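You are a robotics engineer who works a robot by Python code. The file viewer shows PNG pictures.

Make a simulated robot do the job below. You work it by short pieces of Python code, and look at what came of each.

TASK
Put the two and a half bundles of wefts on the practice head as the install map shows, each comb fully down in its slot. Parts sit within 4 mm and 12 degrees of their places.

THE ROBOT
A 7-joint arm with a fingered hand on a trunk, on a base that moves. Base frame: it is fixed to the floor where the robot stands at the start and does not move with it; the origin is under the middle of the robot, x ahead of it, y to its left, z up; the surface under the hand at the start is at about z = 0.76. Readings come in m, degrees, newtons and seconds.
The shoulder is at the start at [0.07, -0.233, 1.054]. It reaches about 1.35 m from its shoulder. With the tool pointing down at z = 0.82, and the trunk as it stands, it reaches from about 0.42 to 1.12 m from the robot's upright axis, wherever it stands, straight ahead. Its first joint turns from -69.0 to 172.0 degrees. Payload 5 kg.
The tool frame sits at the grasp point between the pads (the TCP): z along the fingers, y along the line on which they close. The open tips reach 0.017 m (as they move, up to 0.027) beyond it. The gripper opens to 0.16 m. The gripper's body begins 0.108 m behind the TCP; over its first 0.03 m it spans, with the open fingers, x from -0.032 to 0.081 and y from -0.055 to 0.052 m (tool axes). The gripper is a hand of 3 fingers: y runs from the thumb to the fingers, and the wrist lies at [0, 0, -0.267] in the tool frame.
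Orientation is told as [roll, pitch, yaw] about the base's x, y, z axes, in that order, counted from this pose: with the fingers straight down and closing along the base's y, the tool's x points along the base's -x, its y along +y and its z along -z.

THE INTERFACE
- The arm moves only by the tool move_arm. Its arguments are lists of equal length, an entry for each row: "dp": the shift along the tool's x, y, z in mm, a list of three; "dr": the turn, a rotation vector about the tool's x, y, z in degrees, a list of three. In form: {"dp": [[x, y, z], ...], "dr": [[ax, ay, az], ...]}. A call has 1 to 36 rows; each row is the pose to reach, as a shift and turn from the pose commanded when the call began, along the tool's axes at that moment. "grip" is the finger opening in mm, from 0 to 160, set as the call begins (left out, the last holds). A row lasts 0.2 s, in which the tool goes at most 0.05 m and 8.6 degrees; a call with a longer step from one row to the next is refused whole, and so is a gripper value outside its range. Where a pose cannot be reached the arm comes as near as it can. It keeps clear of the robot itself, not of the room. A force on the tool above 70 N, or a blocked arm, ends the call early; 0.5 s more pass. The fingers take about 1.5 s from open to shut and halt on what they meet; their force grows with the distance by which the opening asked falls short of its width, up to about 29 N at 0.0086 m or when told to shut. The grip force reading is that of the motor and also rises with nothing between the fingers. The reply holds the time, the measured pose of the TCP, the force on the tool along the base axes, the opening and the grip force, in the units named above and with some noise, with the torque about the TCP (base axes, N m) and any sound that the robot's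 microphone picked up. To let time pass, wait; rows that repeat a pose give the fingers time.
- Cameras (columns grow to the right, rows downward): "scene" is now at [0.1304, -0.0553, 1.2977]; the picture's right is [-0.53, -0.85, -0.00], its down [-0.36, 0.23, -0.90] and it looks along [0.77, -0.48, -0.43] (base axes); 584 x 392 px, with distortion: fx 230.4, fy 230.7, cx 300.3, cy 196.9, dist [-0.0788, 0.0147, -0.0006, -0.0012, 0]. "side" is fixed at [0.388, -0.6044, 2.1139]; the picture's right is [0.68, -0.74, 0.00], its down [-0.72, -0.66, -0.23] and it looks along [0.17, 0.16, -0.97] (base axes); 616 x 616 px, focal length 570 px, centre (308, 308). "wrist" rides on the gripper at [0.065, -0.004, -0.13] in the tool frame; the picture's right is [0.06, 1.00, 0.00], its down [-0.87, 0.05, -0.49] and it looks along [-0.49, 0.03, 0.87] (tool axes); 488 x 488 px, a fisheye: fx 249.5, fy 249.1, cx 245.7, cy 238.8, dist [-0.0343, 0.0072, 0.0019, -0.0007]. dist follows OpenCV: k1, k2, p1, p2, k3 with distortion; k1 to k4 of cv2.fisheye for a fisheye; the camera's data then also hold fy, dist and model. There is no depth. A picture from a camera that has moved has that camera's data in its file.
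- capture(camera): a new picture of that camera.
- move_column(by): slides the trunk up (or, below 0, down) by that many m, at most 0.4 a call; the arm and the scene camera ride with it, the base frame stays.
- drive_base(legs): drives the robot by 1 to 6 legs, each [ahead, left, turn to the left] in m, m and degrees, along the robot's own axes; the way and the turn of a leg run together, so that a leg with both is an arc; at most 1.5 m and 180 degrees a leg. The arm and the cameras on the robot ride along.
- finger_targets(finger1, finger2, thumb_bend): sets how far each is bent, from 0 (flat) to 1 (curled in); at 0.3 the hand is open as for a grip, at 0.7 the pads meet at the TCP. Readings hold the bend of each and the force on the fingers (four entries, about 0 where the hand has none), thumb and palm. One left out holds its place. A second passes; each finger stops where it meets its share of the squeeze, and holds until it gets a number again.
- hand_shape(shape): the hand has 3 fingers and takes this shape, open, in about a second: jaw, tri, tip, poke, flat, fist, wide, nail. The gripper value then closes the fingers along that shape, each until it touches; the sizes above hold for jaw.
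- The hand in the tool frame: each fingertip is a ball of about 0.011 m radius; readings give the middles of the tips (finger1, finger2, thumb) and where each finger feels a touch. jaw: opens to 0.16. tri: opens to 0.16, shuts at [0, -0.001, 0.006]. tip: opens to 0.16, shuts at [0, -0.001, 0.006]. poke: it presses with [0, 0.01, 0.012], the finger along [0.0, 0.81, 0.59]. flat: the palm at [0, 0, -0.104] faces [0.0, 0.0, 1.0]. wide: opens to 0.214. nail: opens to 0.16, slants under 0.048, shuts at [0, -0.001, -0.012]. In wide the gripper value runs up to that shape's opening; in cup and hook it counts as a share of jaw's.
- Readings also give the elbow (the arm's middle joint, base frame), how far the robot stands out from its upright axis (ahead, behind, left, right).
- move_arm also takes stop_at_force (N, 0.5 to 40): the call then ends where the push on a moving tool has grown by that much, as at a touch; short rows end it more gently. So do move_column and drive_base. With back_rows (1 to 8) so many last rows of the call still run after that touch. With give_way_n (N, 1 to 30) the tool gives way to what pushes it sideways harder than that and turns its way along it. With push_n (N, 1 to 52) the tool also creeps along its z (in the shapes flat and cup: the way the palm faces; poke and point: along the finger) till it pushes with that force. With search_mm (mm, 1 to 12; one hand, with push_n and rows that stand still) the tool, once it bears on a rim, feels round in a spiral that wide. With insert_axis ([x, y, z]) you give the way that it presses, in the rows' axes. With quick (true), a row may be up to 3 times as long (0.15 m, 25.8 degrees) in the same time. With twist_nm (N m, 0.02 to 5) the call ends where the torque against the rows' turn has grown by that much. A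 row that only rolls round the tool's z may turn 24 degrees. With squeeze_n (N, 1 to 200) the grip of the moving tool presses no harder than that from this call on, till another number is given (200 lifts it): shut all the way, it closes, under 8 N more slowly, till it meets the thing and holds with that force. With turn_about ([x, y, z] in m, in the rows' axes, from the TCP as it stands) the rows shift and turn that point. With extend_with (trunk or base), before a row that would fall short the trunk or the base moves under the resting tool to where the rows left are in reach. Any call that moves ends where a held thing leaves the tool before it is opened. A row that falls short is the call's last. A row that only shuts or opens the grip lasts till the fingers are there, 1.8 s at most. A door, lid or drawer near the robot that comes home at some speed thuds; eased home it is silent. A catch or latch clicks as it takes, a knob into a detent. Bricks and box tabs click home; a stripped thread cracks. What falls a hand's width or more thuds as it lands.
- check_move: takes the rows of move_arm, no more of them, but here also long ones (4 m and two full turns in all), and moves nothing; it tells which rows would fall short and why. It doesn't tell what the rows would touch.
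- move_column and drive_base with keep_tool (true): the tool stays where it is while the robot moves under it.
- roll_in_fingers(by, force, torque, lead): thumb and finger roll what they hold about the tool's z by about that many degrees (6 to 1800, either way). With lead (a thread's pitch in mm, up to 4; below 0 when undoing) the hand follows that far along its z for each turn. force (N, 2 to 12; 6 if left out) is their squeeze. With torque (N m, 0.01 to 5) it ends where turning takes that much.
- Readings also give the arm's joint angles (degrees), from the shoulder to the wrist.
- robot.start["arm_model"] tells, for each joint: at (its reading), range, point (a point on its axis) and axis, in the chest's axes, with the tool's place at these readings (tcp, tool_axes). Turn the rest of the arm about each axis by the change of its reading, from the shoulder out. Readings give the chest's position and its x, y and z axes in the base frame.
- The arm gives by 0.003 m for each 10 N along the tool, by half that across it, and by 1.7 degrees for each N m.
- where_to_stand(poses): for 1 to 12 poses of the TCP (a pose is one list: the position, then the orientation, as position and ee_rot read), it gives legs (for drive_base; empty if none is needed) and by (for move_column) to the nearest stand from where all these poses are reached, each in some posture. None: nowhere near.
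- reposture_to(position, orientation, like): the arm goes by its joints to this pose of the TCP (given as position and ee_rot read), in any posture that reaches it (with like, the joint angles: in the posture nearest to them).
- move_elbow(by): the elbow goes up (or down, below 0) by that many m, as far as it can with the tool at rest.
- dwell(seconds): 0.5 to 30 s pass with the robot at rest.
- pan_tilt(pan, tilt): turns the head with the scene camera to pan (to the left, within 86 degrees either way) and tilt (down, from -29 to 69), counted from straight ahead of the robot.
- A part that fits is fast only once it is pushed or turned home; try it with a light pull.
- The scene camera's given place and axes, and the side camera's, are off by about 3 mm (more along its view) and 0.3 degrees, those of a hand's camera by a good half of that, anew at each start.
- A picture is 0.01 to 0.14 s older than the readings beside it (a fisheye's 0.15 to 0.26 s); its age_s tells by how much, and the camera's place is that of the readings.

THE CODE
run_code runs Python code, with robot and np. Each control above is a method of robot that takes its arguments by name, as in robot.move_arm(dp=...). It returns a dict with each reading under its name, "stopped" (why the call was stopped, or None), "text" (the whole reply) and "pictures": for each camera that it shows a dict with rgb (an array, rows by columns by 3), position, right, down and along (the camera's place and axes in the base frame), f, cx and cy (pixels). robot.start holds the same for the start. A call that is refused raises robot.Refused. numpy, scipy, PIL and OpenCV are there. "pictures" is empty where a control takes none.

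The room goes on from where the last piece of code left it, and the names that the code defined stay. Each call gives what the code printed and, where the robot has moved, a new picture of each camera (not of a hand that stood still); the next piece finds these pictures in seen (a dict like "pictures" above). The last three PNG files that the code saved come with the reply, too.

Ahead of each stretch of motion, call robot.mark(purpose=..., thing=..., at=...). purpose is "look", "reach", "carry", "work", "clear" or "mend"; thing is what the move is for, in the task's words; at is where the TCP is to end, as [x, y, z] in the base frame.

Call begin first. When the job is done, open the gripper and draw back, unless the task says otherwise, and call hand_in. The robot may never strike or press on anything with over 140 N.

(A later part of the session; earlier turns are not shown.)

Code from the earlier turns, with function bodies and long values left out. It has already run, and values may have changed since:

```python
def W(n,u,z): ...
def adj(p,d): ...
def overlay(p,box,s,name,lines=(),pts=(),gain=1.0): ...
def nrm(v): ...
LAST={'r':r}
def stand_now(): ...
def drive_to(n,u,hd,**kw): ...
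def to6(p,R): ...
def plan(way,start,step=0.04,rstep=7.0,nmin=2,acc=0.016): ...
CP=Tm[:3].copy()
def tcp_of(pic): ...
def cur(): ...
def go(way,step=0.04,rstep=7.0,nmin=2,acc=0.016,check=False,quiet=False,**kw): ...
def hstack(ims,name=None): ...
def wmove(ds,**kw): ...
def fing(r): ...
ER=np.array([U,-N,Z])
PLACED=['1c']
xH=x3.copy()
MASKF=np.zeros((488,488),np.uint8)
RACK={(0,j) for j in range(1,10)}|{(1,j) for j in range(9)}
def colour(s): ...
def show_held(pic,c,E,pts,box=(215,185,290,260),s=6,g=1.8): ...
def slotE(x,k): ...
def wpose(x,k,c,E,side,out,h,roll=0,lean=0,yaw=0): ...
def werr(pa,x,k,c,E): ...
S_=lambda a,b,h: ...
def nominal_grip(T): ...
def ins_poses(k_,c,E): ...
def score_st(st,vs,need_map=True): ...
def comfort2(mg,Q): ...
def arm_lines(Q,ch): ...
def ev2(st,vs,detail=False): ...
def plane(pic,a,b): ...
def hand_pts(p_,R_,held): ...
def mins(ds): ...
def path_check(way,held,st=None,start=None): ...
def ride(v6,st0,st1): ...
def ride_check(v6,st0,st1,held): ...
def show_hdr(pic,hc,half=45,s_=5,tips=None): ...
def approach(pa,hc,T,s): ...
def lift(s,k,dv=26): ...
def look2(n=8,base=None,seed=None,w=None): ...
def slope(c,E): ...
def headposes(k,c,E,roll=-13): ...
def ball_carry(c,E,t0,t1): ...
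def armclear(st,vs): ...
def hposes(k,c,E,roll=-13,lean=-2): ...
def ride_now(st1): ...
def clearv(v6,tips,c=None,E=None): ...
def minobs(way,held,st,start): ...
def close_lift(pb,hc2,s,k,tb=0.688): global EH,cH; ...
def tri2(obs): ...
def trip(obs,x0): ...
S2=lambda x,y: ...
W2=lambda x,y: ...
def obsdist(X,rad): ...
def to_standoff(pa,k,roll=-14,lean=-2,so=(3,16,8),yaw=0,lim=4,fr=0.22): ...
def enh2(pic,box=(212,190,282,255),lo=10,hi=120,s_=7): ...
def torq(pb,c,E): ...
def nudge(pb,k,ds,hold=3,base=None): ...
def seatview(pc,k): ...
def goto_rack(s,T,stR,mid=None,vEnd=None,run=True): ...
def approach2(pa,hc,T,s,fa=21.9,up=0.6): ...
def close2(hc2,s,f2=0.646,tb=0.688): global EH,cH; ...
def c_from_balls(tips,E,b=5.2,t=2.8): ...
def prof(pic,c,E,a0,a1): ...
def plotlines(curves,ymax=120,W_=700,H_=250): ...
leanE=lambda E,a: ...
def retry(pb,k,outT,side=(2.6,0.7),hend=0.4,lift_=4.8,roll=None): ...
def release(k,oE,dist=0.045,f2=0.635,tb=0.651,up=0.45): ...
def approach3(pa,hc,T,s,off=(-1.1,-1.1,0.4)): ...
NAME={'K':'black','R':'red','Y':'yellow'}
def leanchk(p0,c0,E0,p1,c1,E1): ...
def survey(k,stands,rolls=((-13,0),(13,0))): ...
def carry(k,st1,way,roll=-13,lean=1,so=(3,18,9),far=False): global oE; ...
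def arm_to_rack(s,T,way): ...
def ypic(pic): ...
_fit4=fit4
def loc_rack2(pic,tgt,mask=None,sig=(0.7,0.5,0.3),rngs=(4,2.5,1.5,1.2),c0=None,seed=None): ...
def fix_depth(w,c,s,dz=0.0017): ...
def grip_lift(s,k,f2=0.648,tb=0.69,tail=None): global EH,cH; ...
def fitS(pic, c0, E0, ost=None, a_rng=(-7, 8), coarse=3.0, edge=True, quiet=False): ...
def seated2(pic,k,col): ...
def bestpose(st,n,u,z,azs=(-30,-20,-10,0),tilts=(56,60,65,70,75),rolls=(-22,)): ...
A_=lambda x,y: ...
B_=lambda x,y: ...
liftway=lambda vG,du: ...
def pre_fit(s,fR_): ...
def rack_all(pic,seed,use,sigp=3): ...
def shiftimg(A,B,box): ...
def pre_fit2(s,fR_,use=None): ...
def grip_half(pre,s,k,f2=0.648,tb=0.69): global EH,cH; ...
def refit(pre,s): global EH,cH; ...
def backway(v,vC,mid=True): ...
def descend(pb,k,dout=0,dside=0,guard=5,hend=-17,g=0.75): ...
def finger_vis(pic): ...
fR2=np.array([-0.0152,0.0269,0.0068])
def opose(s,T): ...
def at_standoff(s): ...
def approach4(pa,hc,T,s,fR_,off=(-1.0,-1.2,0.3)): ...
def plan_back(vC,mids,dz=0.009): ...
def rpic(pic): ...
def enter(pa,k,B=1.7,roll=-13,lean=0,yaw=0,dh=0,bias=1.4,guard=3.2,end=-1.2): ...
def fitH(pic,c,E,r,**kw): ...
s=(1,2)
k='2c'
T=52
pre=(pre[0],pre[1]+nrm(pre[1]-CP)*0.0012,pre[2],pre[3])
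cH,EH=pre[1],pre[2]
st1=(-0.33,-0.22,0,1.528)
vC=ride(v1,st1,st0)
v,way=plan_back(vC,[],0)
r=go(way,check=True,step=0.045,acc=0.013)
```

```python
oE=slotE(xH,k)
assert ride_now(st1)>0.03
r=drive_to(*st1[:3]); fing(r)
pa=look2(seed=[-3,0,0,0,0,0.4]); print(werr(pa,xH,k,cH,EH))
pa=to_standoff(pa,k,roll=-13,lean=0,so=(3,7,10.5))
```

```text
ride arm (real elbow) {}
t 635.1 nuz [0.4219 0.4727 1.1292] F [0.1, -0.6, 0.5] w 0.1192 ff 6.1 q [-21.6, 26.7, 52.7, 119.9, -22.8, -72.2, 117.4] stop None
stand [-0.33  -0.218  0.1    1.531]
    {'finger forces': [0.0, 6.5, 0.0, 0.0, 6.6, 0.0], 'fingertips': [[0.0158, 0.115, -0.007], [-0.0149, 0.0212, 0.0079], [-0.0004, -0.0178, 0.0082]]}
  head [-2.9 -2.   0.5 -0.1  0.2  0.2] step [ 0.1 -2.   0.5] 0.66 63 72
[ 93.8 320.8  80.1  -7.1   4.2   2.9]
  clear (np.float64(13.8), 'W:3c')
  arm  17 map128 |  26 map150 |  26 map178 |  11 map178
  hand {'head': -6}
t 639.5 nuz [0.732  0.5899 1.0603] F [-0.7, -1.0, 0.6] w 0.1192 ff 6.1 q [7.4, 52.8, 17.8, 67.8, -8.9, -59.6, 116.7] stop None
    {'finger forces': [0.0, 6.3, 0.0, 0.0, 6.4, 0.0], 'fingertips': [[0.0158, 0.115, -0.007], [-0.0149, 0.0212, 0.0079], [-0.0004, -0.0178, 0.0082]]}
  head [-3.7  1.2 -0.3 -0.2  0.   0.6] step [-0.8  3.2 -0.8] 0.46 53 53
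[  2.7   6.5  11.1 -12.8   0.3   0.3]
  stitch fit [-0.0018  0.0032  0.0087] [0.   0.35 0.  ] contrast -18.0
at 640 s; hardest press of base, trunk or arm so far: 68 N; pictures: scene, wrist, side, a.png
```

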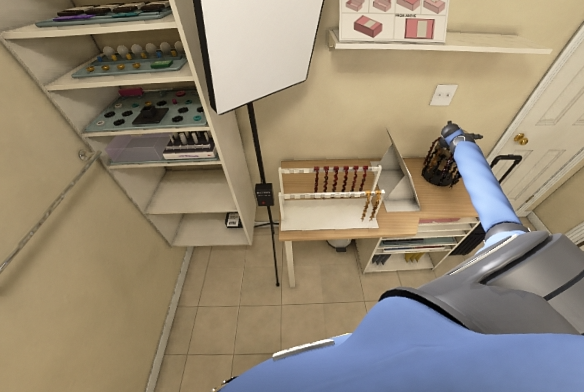

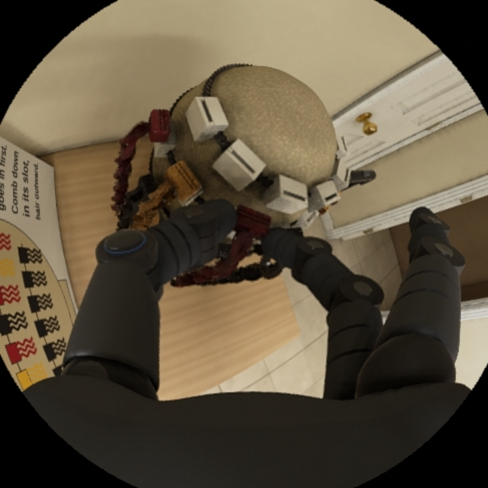

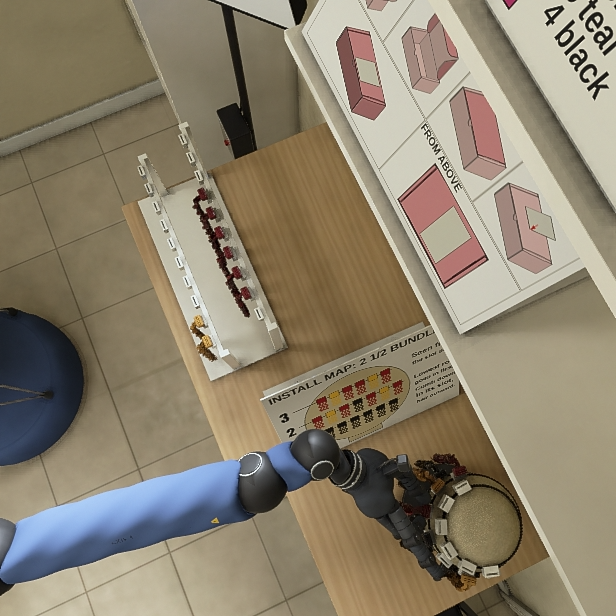

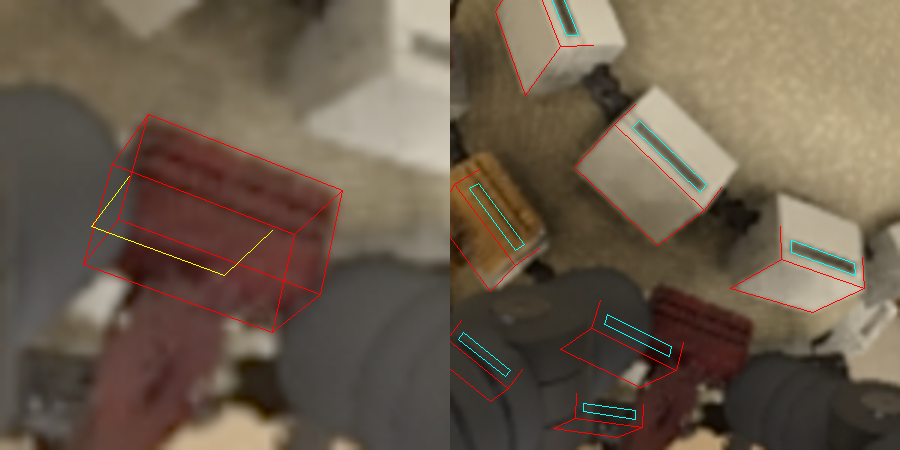

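```python
r,pb,c3,E3=enter(pa,k,B=2.0,roll=-13,lean=0,bias=1.4)
```

```text
clear (np.float64(7.1), 'T:h2b')
t 642.4 F [0.53 0.07 1.  ]  ff 7.2 6.5 tips [[21.2, 7.9], [-17.8, 8.2]] stopped in row 8: the force on the tool changed by as much as was asked; the commanded pose now lies on the row's line, as far along as the tool got
  head [-4.6  0.6 -0.8 -0.5  0.   0.8] step [-0.9 -0.6 -0.5] 0.44 53 53
[  0.9   3.6   1.8 -13.2   0.1   0.3]
  stitch fit [-0.0018  0.0032  0.0087] [0.   0.35 1.5 ] contrast -15.5
[  0.8   3.7   1.7 -12.5   0.6  -0.9]
at 642 s; hardest press of base, trunk or arm so far: 68 N; pictures: scene, wrist, side, a.png
```

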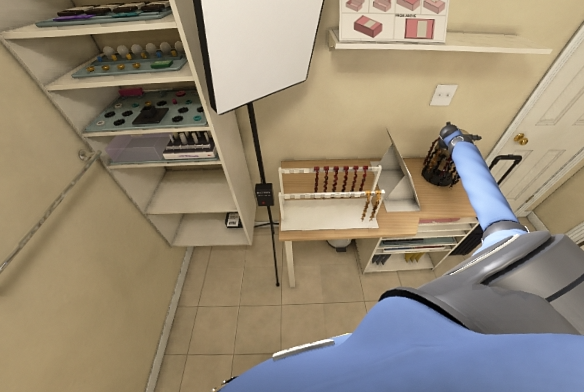

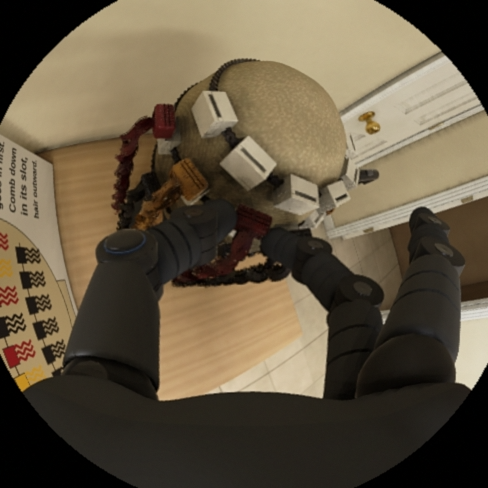

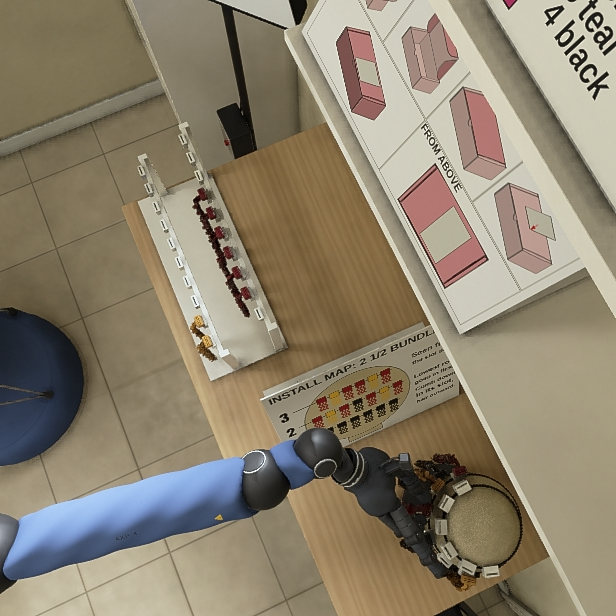

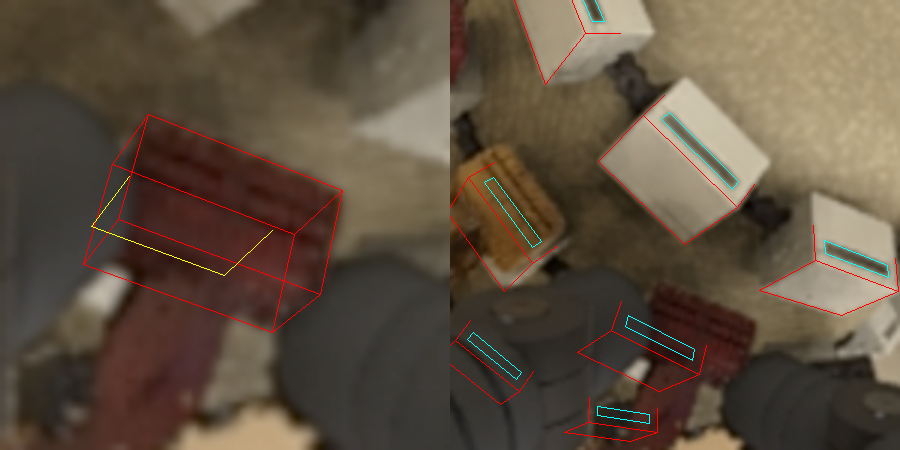

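```python
r,pb,c3,E3=retry(pb,k,1.4,side=(2.6,0.7),hend=0.2,lift_=4.8)
```

```text
clear (np.float64(7.1), 'T:h2b')
t 644.7 F [0.02 0.87 2.01] mean ff 2.0 2.2 tips [[23.5, 6.3], [-15.0, 2.6]] None
   [0.0, 0.01, 0.0]
  head [-4.3  2.  -0.6 -0.6 -0.   0.7] step [0.3 1.4 0.3] 0.49 53 53
[  1.2   1.8   1.3 -13.2   0.3   0.3]
  stitch fit [-0.002   0.0031  0.0086] [ 0.    0.55 -1.  ] contrast -19.1
[  1.3   2.4   1.  -13.7  -0.    1.2]
at 646 s; hardest press of base, trunk or arm so far: 68 N; pictures: scene, wrist, side, a.png
```

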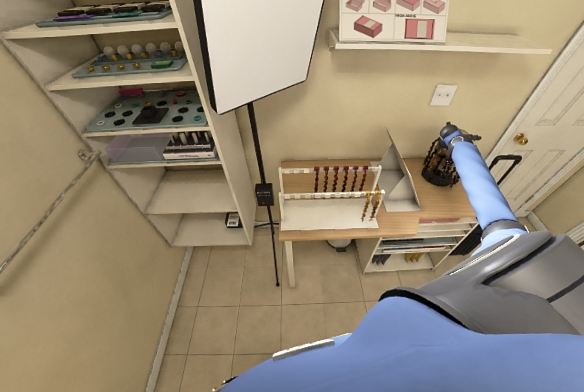

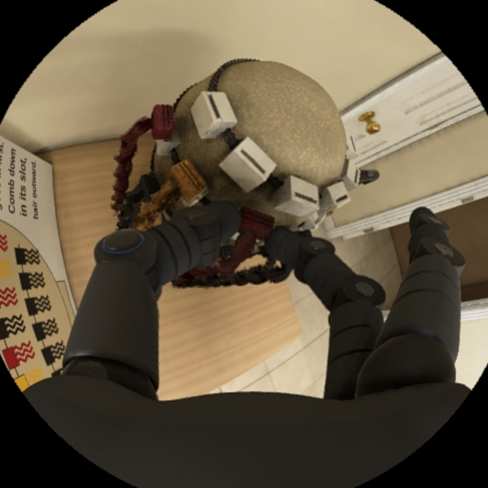

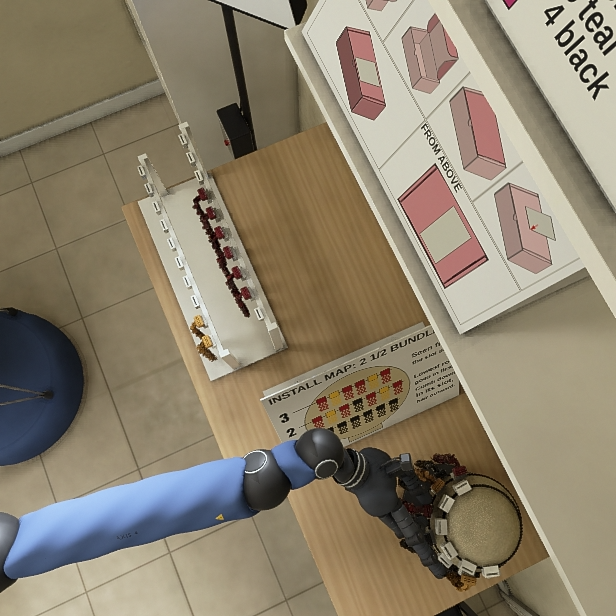

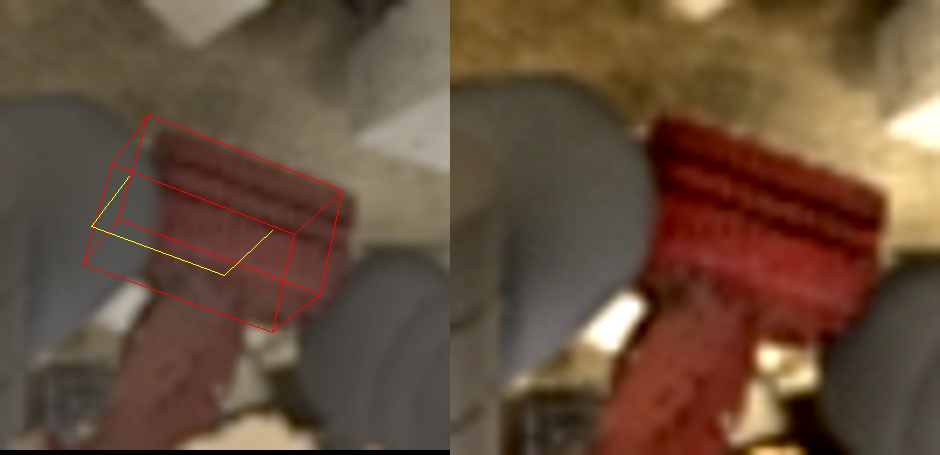

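```python
print(r['bend'],r['touch'],r['fingertips'])
c4,E4,pts=_fit4(pb,cH,EH,r,sw=0.5,sdepth=0.15,rngs=(4,3,2,1.2)); c4,E4,pts=_fit4(pb,c4,E4,r,sw=0.5,sdepth=0.15)
print(werr(pb,xH,k,c4,E4))
hstack([show_held(pb,c4,E4,pts,g=2.2),show_held(pa,cH,EH,pts*0,g=2.2)]).save('a.png')
leanchk(pa,cH,EH,pb,c4,E4).save('b.png')
```

```text
[0.1, 0.63, 0.67] [None, [-0.0115, 0.0162, 0.0051], [-0.0031, -0.0067, 0.0039]] [[0.0158, 0.115, -0.007], [-0.0145, 0.0235, 0.0063], [-0.0002, -0.015, 0.0026]]
  held [-0.0021  0.0053  0.0085] d [2.1 0.3 0.3] [-2.5 -0.2] sd 0.79 44 balls [array([20.1,  7.4,  2. ]), array([-21.1,   7.4,   4.3])]
  held [-0.0022  0.0053  0.0086] d [ 0.  -0.  -0.1] [ 0.3 -0.1] sd 0.82 42 balls [array([20.1,  7.4,  2.1]), array([-21.1,   7.5,   4.3])]
[  3.3   2.2   2.  -14.   -0.4   2.3]
at 646 s; hardest press of base, trunk or arm so far: 68 N; pictures: a.png, b.png
```

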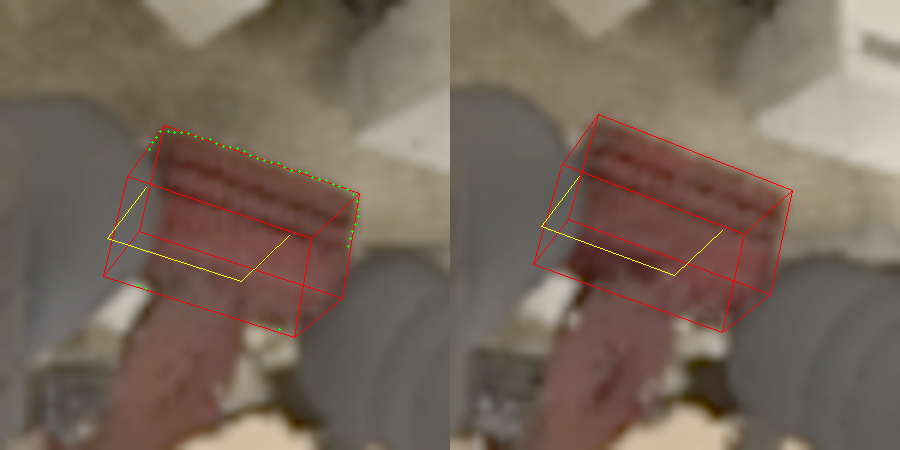

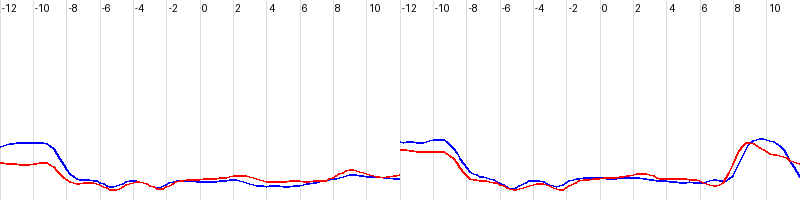

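```python
r=robot.finger_targets(finger2=0.655,thumb_bend=0.698); LAST['r']=r; fing(r); print(r['bend'],oE[1]@np.array(r['mean force']),r['touch'])
pb=look2()
c4,E4,pts=_fit4(pb,cH,EH,r,sw=0.5,sdepth=0.15,rngs=(4,3,2,1.2)); c4,E4,pts=_fit4(pb,c4,E4,r,sw=0.5,sdepth=0.15)
print(werr(pb,xH,k,cH,EH),werr(pb,xH,k,c4,E4))
hstack([show_held(pb,c4,E4,pts,g=2.2),enh2(pb,hi=100)]).save('a.png')
```

```text
{'finger forces': [0.0, 3.6, 0.0, 0.1, 3.5, 0.0], 'fingertips': [[0.0158, 0.115, -0.007], [-0.0151, 0.0226, 0.0075], [-0.001, -0.0153, 0.0047]]}
[0.1, 0.63, 0.69] [-0.0414  0.5979  0.72  ] [None, [-0.0121, 0.0148, 0.0073], [-0.002, -0.0071, 0.0047]]
  head [-3.7  2.1 -0.9 -0.7  0.   0.6] step [ 0.6  0.1 -0.3] 0.46 53 53
  held [-0.0028  0.0054  0.0081] d [2.4 1.  0.1] [-0.7  0. ] sd 0.82 43 balls [array([19.4,  5.7,  1.1]), array([-21.1,   6.2,   2.4])]
  held [-0.0028  0.0053  0.0082] d [-0. -0. -0.] [0.5 0.1] sd 0.86 42 balls [array([19.4,  5.6,  1.1]), array([-21.1,   6.4,   2.3])]
[  1.1   1.2   0.  -13.2   0.3   0.3] [  3.4   2.1   0.7 -13.4   0.3   0.4]
at 647 s; hardest press of base, trunk or arm so far: 68 N; pictures: scene, wrist, side, a.png
```

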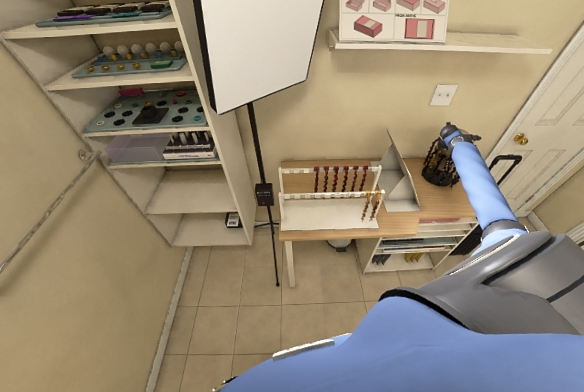

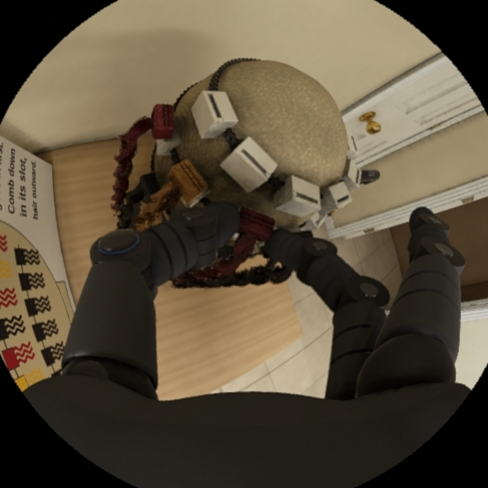

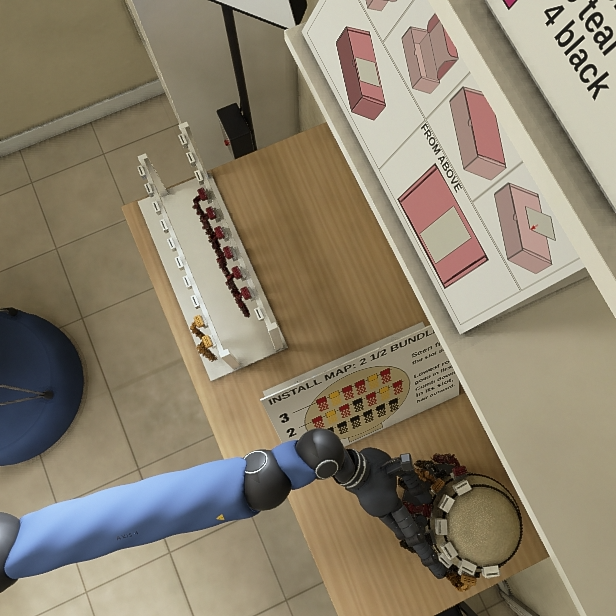

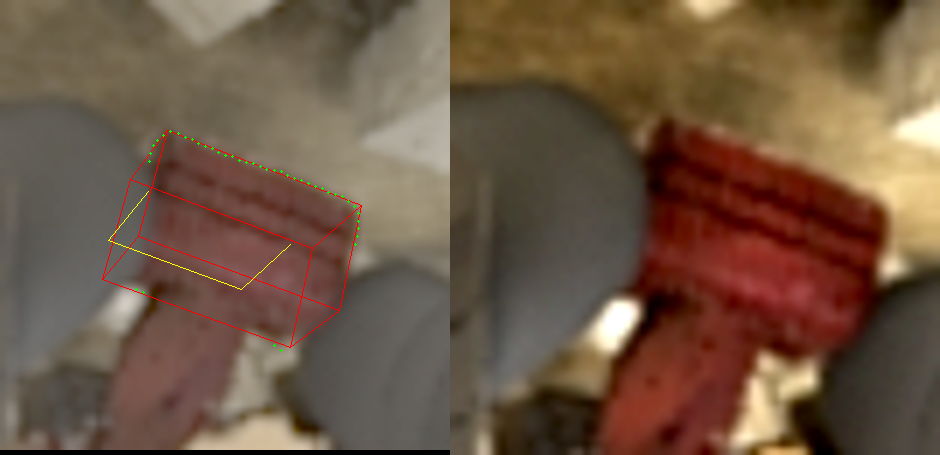

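```python
cH,EH=c4,E4
r,base,pc=descend(pb,k,dout=0.2,dside=-2.3,guard=3.5)
c,E,pts=_fit4(pc,cH,EH,r,sw=0.5,sdepth=0.15,rngs=(4,3,2,1.2)); print(werr(pc,xH,k,c,E))
```

```text
final roll, lean -2.1 -4.6
  clear (np.float64(3.8), '2:2c')
t 650.1 F [ 0.96  0.54 -0.2 ]  ff 8.1 7.0 tips [[23.6, 6.3], [-15.3, 4.7]] stopped in row 13: the force on the tool changed by as much as was asked; the commanded pose now lies on the row's line, as far along as the tool got
  head [-4.4  1.9 -1.5 -0.8 -0.   0.6] step [-0.7 -0.2 -0.6] 0.5 58 58
[  0.2   2.  -13.5  -2.2  -4.2  -0. ]
  held [-0.003   0.0054  0.0081] d [ 0.2  0.1 -0.1] [0.8 0.1] sd 0.92 41 balls [array([20.4,  6.2,  2. ]), array([-21.2,   6.5,   2.3])]
[  0.3   2.  -13.6  -2.   -4.   -0.7]
at 650 s; hardest press of base, trunk or arm so far: 68 N; pictures: scene, wrist, side, a.png
```

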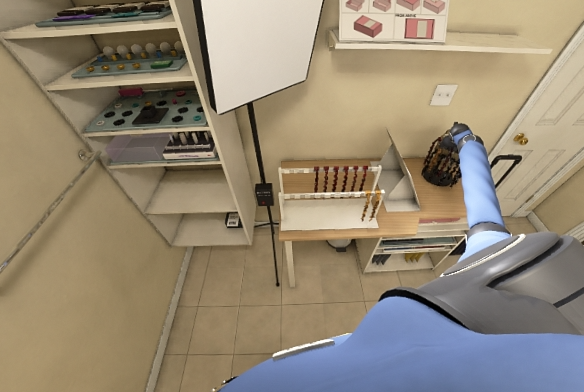

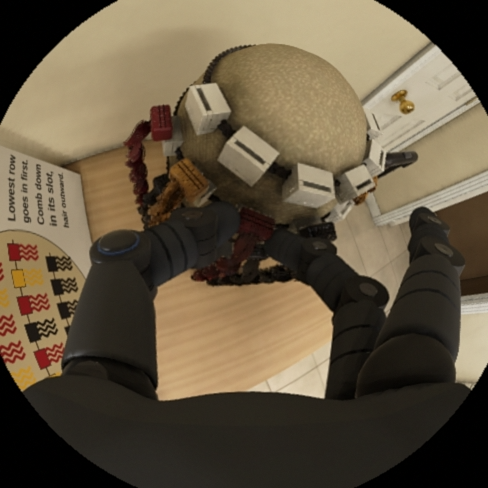

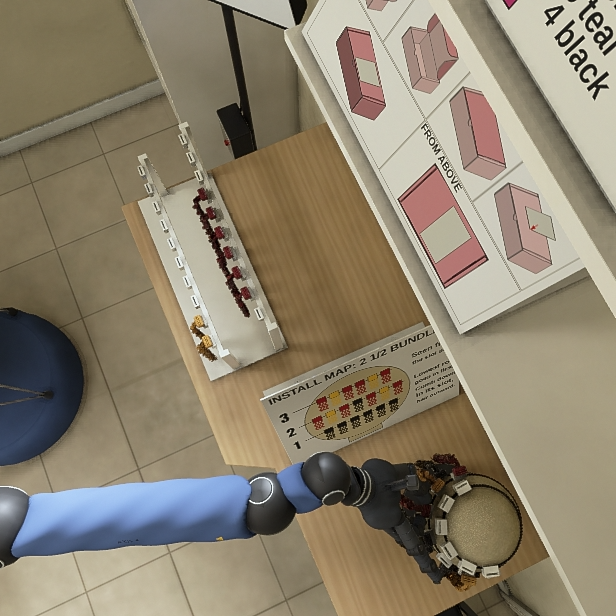

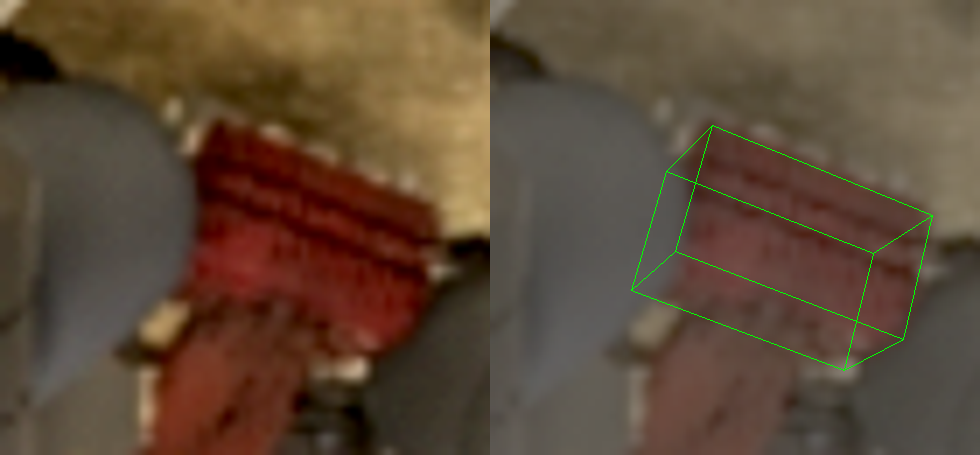

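```python
r=release(k,oE,f2=0.624,tb=0.659); PLACED.append(k)
pb=look2(10,MASKF); im=seated2(pb,k,'R'); hstack([im,overlay(pb,(200,140,330,240),4,None,[],gain=1.5)]).save('a.png')
```

```text
open [0.0, 0.0, 0.0, 0.0, 0.0, 0.0] [[-0.015, 0.0269, 0.0055], [-0.0003, -0.0229, 0.0045]]
t 653.2 nuz [0.707  0.5682 1.0563] F [-0.1, -0.2, -0.2] w 0.1231 ff 0.1 q [8.1, 45.0, 33.3, 72.6, -18.9, -62.8, 116.9] stop None
  head [-6.5  1.8 -2.4 -0.9 -0.1  0.6] step [-2.1 -0.2 -0.9] 0.42 60 62
  seat 2c [-0.9  1.4  2.5] 1.22 57
at 653 s; hardest press of base, trunk or arm so far: 68 N; pictures: scene, wrist, side, a.png
```

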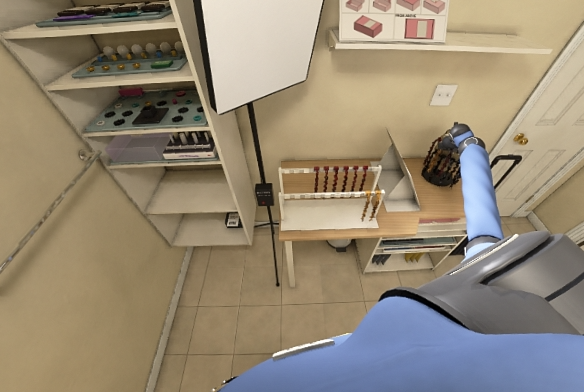

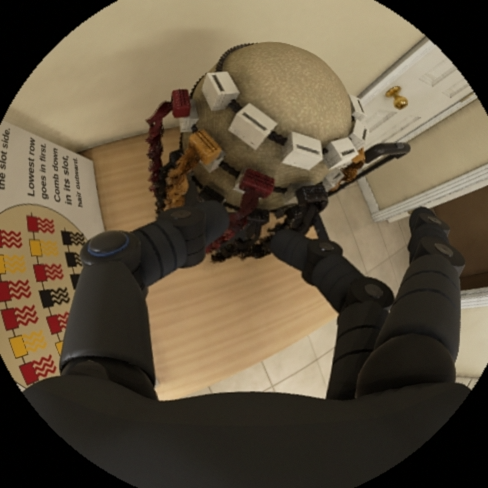

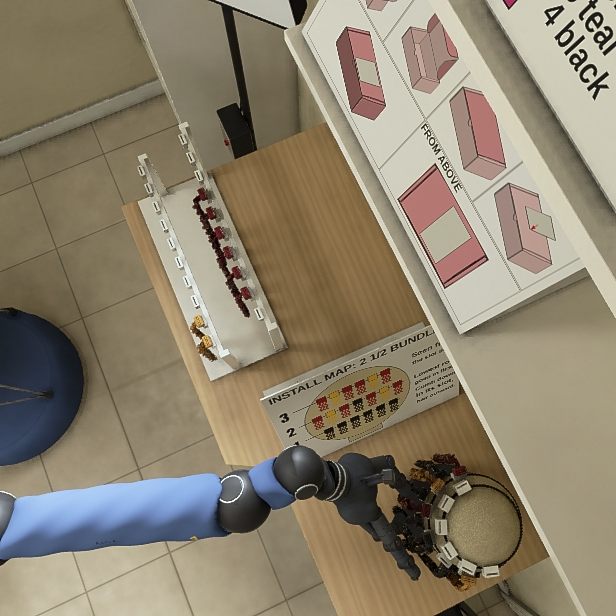

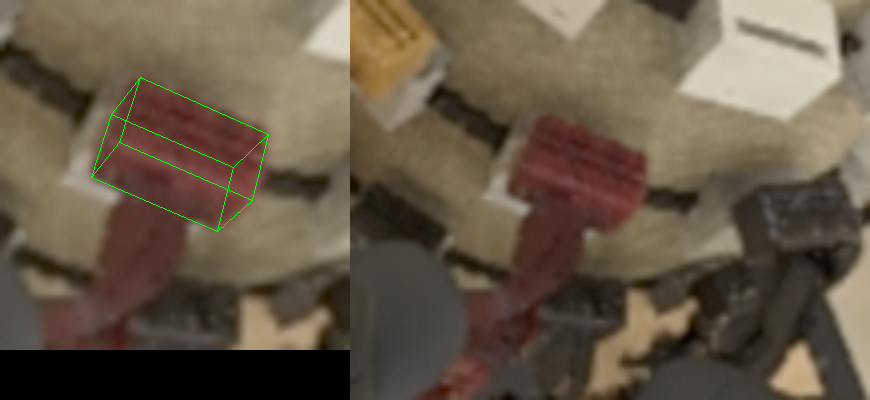

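```python
s=(1,3); k='2e'; vG,vO=opose(s,T); print(vG.round(3), to6(*cur()).round(3))
stR=(-0.35,-0.51,0,1.528); st0=stand_now()
vEnd=np.r_[0.42,vG[1],1.085,vG[3],56,vG[5]]; vC=ride(vEnd,stR,st0); print(vC.round(3))
way=[[0.60,0.51,1.085,-36,53,-22],[0.465,0.37,1.10,-22,55,-21],vC]
path_check(way,False); print(minobs(way,False,st0,to6(*cur()))); ride_check(vC,st0,stR,False)
P_=plan(way,to6(*cur())); print(min(clearv(v,LAST['r']['fingertips']) for v in P_))
```

```text
[  0.586  -0.145   1.043  -3.743  51.686 -20.345] [  0.707   0.567   1.057 -42.157  46.311 -24.293]
[  0.44    0.146   1.085  -3.643  56.    -20.345]
  hand {'head': 31} arm [{}, {}, {}] margin [10. 14. 14.  8. -7.] best 14.0
{'head': [31, 46, 72, 108, 144, 175, 206, 236, 265, 290, 309, 329, 350, 372, 395, 413, 424, 428]}
  ride hand {} arm {} ends [  0.42   -0.145   1.085  -3.743  56.    -20.345]
(np.float64(38.4), '2:h2c')
at 653 s; hardest press of base, trunk or arm so far: 68 N; pictures: none, as the robot has not moved
```

```python
robot.mark(purpose='reach',thing='red weft on the rack',at=[float(x) for x in W(*vG[:3])])
r=go(way,check=True,step=0.045)
assert ride_now(stR)>0.03
r=drive_to(*stR[:3])
r=go([vO],check=True)
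pa,hc=at_standoff(s)
```

```text
t 657.5 nuz [0.4389 0.1464 1.0849] F [-0.5, 0.5, 0.0] w 0.1231 ff 0.1 q [-13.7, 12.1, 44.1, 130.8, -49.2, -59.6, 121.7] stop None
   rows 16 err [-1.6 -0.5 -0.8 -0.1 -0.1 -0.1]
  ride arm (real elbow) {}
t 659.6 nuz [ 0.4191 -0.1404  1.0828] F [0.4, 0.5, -0.3] w 0.1231 ff 0.0 q [-13.8, 12.1, 44.3, 130.7, -49.3, -59.4, 121.8] stop None
stand [-0.349 -0.516 -0.4    1.531]
t 662.1 nuz [ 0.5475 -0.1495  1.0608] F [-0.6, 0.4, 0.0] w 0.1231 ff 0.0 q [-2.2, 18.3, 36.7, 116.0, -44.4, -63.7, 117.2] stop None
   rows 7 err [-1.8 -4.   1.7 -0.2  0.2  0. ]
  rack [-2.1  0.  -1.2 -0.   0.4  0.2] [ 1.  -0.1  0.1] 0.75 4
[ 0.5925 -0.136   1.0374] [[0.0158, 0.115, -0.007], [-0.015, 0.0269, 0.0055], [-0.0003, -0.0229, 0.0045]]
[array([16.6, 47.8, 18.6]), array([-35.4,  48.3,  17.2])]
at 662 s; hardest press of base, trunk or arm so far: 68 N; pictures: scene, wrist, side, a.png
```

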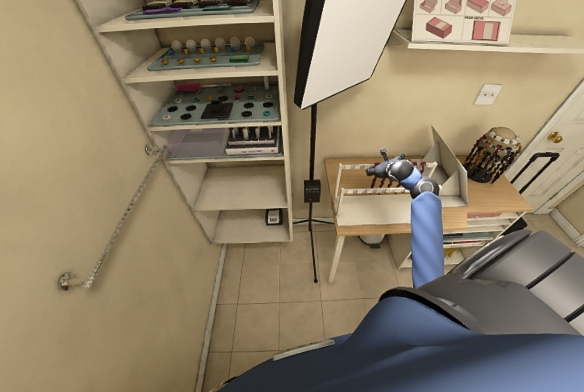

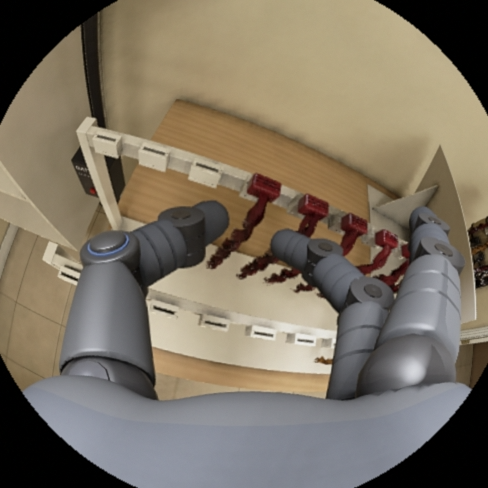

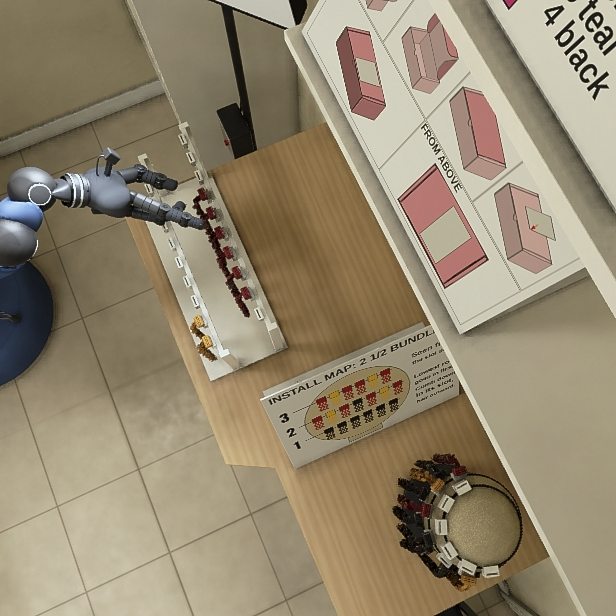

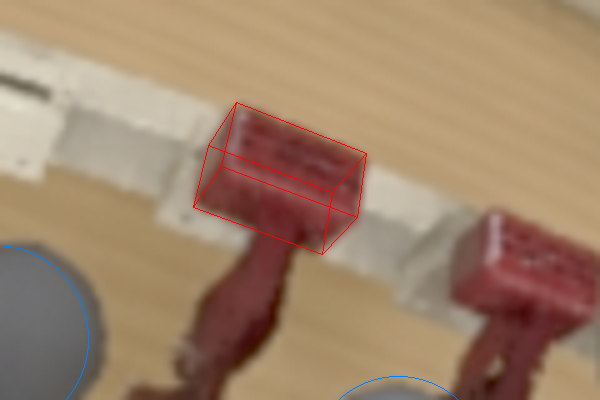

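```python
pre=approach4(pa,hc,T,s,fR2,off=(-1.7,-1.9,0.5))
cH,EH=pre[1]+nrm(pre[1]-CP)*0.0012,pre[2]
survey(k,[(-0.33,0.2,0),(-0.33,0.3,0),(-0.33,0.4,0),(-0.25,0.3,0),(-0.33,0.5,0),(-0.33,0.1,0)],rolls=((-13,0),(10,0)))
```

```text
t 663.6 nuz [ 0.5916 -0.1459  1.0455] F [-3.1, 0.1, 1.1] w 0.1231 ff 1.5 q [-0.5, 20.8, 32.7, 110.2, -36.6, -61.8, 112.5] stop None
  ff [0.0, 2.6, 0.0, 0.1, 0.0, 0.0]
  held [-0.003   0.0075  0.0092] d [0.5 0.1 0.1] [-0.9  0.2] sd 1.26 56 balls [array([21.2,  7.4,  2.3]), array([-30.9,   7.3,   1.6])]
[-5.   3.8 -3.6 -0.9  0.4  0.5] 1.04 [47, 29, 11]
  depth corrections [ 1. -2.]
  held [-0.0028  0.0076  0.0087] d [0.1 0.  0. ] [-0.8  7.8] sd 3.27 64 balls [array([21.6,  5.8, -0.6]), array([-30. ,   9. ,   4.7])]
  balls [array([21.6,  5.8, -0.6]), array([-30. ,   9. ,   4.7])]
-13 0 [  0.71    0.689   1.05   17.577  51.944 -27.744]  48.5 3f   |  12.0 3e   |  15.6 3d   ||  32.4 3f   |   2.3 2e   |  10.1 2e  
   (-0.33, 0.2, 0)   6 head192 |  15 head192 |  25 head192 |  36 head192
   (-0.33, 0.3, 0)   8 head192 |  17 head192 |  27 head192 |  30 head192
   (-0.33, 0.4, 0)  11 head192 |  20 head192 |  30 head192 |  24 head192
   (-0.25, 0.3, 0)   0 head192 |  12 head192 |  25 head192 |  28 head192
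   (-0.33, 0.5, 0)  17 head191 |  24 head191 |  30 head191 |  19 head191
   (-0.33, 0.1, 0)   6 head192 |  13 head192 |  22 head192 |  34 head192
10 0 [ 0.715  0.7    1.053 35.397 53.391  1.242]  41.8 3f   |  12.9 3e   |  13.9 3d   ||  32.4 3f   |   2.3 2e   |  10.1 2e  
   (-0.33, 0.2, 0)   1 head192 |  11 head192 |  22 head192 |  31 head192
   (-0.33, 0.3, 0)   3 head192 |  14 head192 |  26 head192 |  24 head192
   (-0.33, 0.4, 0)   6 head192 |  17 head192 |  29 head192 |  19 head192
   (-0.25, 0.3, 0)  -3 head192 |  10 head192 |  24 head192 |  23 head192
   (-0.33, 0.5, 0)  11 head191 |  22 head191 |  25 head191 |  14 head191
   (-0.33, 0.1, 0)   1 head192 |   8 head192 |  18 head192 |  31 head192
at 664 s; hardest press of base, trunk or arm so far: 68 N; pictures: scene, wrist, side, a.png
```

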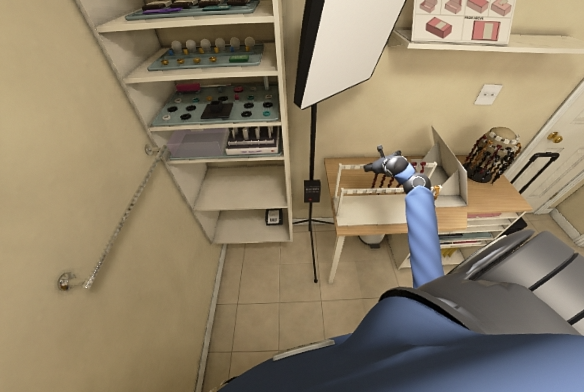

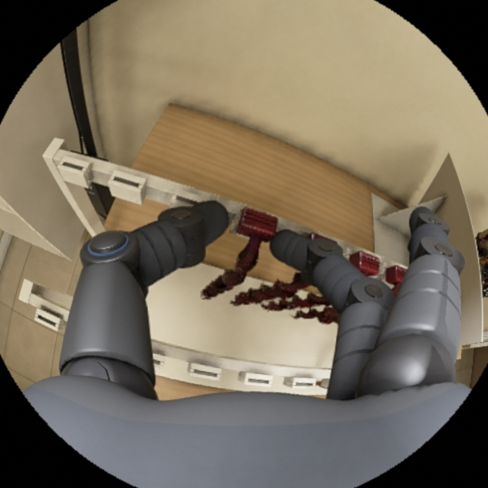

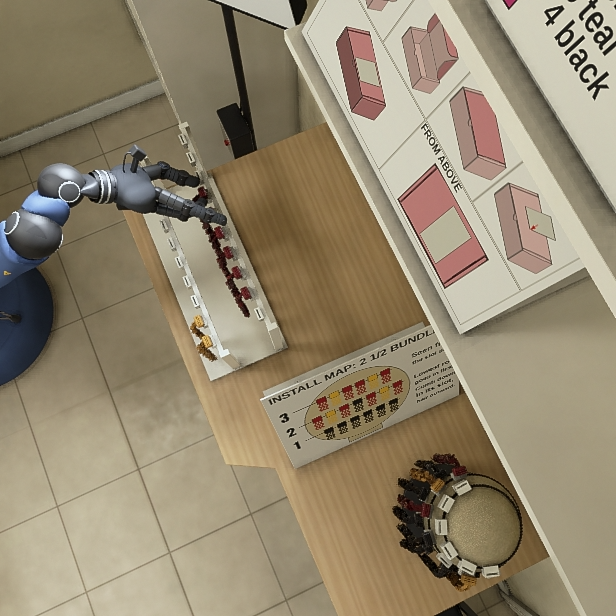

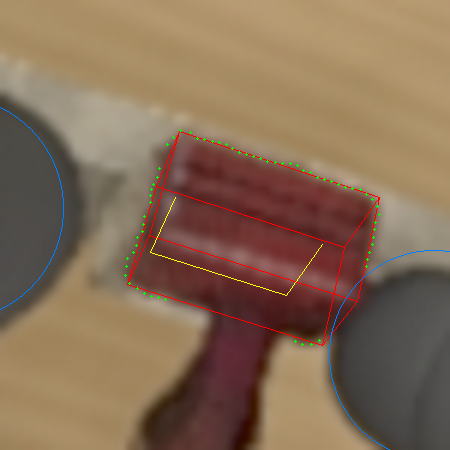

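```python
wa=pre[0]; r0=dict(LAST['r']); r0['fingertips']=[None,fR2,r0['fingertips'][2]]
E0=ER@tcp_of(adj(wa,np.array([0,0,0,0.1,0.3,0.3])))[1]
c0=np.array([-0.003,0.0075,0.0092])
ca,Ea,pts=_fit4(wa,c0,E0,r0,sw=0.02,sang=1.5,sdepth=0.05,rngs=(2,1.5,1.2),thr=6)
cs,Es=fitS(wa,ca,Ea,coarse=1.3,edge=False); print((Ea@(cs-ca)*1e3).round(2))
im=show_held(wa,ca,Ea,pts,g=1.5); im.save('a.png')
```

```text
held [-0.003   0.0074  0.0092] d [-0.1 -0.  -0. ] [-0.9  0. ] sd 1.06 54 balls [array([21.2,  7.5,  2.4]), array([-30.9,   7.3,   1.5])]
  stitch fit [-0.0032  0.0074  0.0091] [0.  0.3 0.5] contrast -22.6
[ 0.    0.27 -0.14]
at 664 s; hardest press of base, trunk or arm so far: 68 N; pictures: a.png
```

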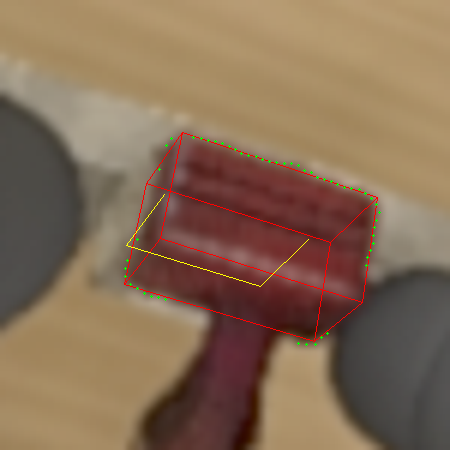

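```python
pre=(wa,ca+nrm(ca-CP)*0.0007,Ea,im); cH,EH=pre[1],pre[2]
st1=(-0.34,0.38,0,1.528); st0=stand_now()
def backway2(v,vC):
    n,u,z,az,T_,ro=v; du=vC[1]-u; da=vC[3]-az; dr=vC[5]-ro
    return [[n,u,z+0.011,az,T_,ro],[n-0.012,u,z+0.04,az,T_+1,ro],[n-0.028,u+0.03*du,1.14,az+0.1*da,57,ro],[0.54,u+0.15*du,1.188,az+0.3*da,61,ro+0.2*dr],[0.485,u+0.5*du,1.205,az+0.6*da,62,ro+0.6*dr],list(vC)]
vC=np.array([0.418,-0.16,1.185,5,60,-24]); v=to6(*cur())+[0,0,0.009,0,0,0]; way=backway2(v,vC)
path_check(way,True,start=v); print(minobs(way,True,st0,v)); ride_check(vC,st0,st1,True)
```

```text
hand {'rackF': -6, 'rackB': -12} arm [{}, {}, {}] margin [-4.  9.  9.  9.  1.] best 9.0
{'rackF': [51, 48, 37, 26, 12, -6, 5, 7, 25, 38, 43], 'rackB': [-12, -12, -12, -2, 12, 34, 68, 103, 129, 143, 148]}
  ride hand {'rackF': 39} arm {} ends [  0.428   0.73    1.185   5.3    60.    -24.   ]
at 664 s; hardest press of base, trunk or arm so far: 68 N; pictures: none, as the robot has not moved
```

```python
for vC in ([0.425,-0.08,1.185,-5,60,-23],[0.425,-0.06,1.19,-12,60,-21],[0.425,-0.10,1.18,-5,57,-23],[0.42,-0.05,1.17,-8,56,-23]):
    way=backway2(v,vC); print(vC); path_check(way,True,start=v); ride_check(np.array(vC),st0,st1,True)
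```

```text
[0.425, -0.08, 1.185, -5, 60, -23]
  hand {'rackF': -5, 'rackB': -12} arm [{}, {}, {}] margin [ 2. 12. 12. 11.  1.] best 12.0
  ride hand {'rackF': 33} arm {} ends [  0.436   0.81    1.185  -4.7    60.    -23.   ]
[0.425, -0.06, 1.19, -12, 60, -21]
  hand {'rackF': -4, 'rackB': -12} arm [{}, {}, {}] margin [ 6. 12. 11. 11.  1.] best 12.0
  ride hand {'rackF': 33} arm {} ends [  0.436   0.83    1.19  -11.7    60.    -21.   ]
[0.425, -0.1, 1.18, -5, 57, -23]
  hand {'rackF': -6, 'rackB': -12} arm [{}, {}, {}] margin [-6. 11. 11. 11.  1.] best 11.0
  ride hand {'rackF': 33} arm {} ends [  0.436   0.79    1.18   -4.7    57.    -23.   ]
[0.42, -0.05, 1.17, -8, 56, -23]
  hand {'rackF': -1, 'rackB': -12} arm [{}, {}, {}] margin [-5. 12. 13. 13.  1.] best 14.0
  ride hand {'rackF': 38} arm {} ends [  0.431   0.84    1.17   -7.7    56.    -23.   ]
at 664 s; hardest press of base, trunk or arm so far: 68 N; pictures: none, as the robot has not moved
```

```python
def grip_half(pre,s,k,f2=0.650,tb=0.693):
    global cH,EH
    wa,ca,Ea,im=pre; cH,EH=ca,Ea
    r=robot.finger_targets(finger2=f2,thumb_bend=tb); LAST['r']=r; fing(r); print('  ',r['wrist_force'],r['bend'])
    if min(r['finger forces'][1],r['finger forces'][4])<3.0: raise RuntimeError('no grip')
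    robot.mark(purpose='carry',thing=NAME[colour(s)]+' weft to slot '+k,at=[float(x) for x in W(*wpose(xH,k,cH,EH,0,0,-15)[:3])])
    r=wmove([S_(0,0,2),S_(0,0,6),S_(0,0,9)]); fing(r); RACK.discard(s)
    if min(r['finger forces'][1],r['finger forces'][4])<5.0:
        r=robot.finger_targets(finger2=0.655,thumb_bend=0.698); LAST['r']=r; fing(r)
        if min(r['finger forces'][1],r['finger forces'][4])<4.0: raise RuntimeError('weak grip')
    return r
vC=np.array([0.42,-0.06,1.18,-8,58,-23]); st1=(-0.345,0.36,0,1.528)
r=grip_half(pre,s,k)
r=go(backway2(to6(*cur()),vC),check=True,step=0.045,acc=0.013); fing(r)
w=refit(pre,s)
```

```text
{'finger forces': [0.0, 11.0, 0.0, 0.0, 5.6, 0.1], 'fingertips': [[0.0158, 0.115, -0.007], [-0.0153, 0.024, 0.008], [0.0008, -0.0152, 0.0048]]}
   [-3.8, -3.9, 1.6] [0.1, 0.63, 0.69]
t 666.6 nuz [ 0.591  -0.1457  1.0509] F [-1.5, -3.8, -10.4] w 0.117 ff 7.0 q [0.2, 20.5, 33.5, 110.6, -38.6, -62.5, 113.4] stop None
    {'finger forces': [0.0, 8.3, 0.0, 0.0, 5.3, 0.0], 'fingertips': [[0.0158, 0.115, -0.007], [-0.0153, 0.024, 0.008], [0.0008, -0.0152, 0.0048]]}
t 668.1 nuz [ 0.5906 -0.1449  1.0692] F [0.1, 0.6, 0.0] w 0.1153 ff 0.0 q [1.7, 20.2, 35.1, 111.6, -43.0, -63.9, 115.6] stop stopped in row 4: the held thing left the tool; the commanded pose is now the measured one
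   rows 12 err [ 170.4  -86.1 -111.8    4.2   -6.     2.7]
    {'finger forces': [0.1, 0.0, 0.0, 0.0, 0.1, 0.0], 'fingertips': [[0.0158, 0.115, -0.007], [-0.0159, 0.021, 0.0058], [0.0, -0.014, 0.0047]]}
  held [-0.0023  0.0048  0.0097] d [ 0.  -0.1  0.1] [ 0.8 -0. ] sd 0.07 4 balls [array([18.5,  9.7,  1.6]), array([-19.8,   6.3,   4.4])]
  held [-0.0023  0.0048  0.0097] d [-0. -0.  0.] [-0.2  0. ] sd 0.08 3 balls [array([18.4,  9.8,  1.5]), array([-19.8,   6.3,   4.5])]
at 668 s; hardest press of base, trunk or arm so far: 68 N; pictures: scene, wrist, side, a.png, b.png
```

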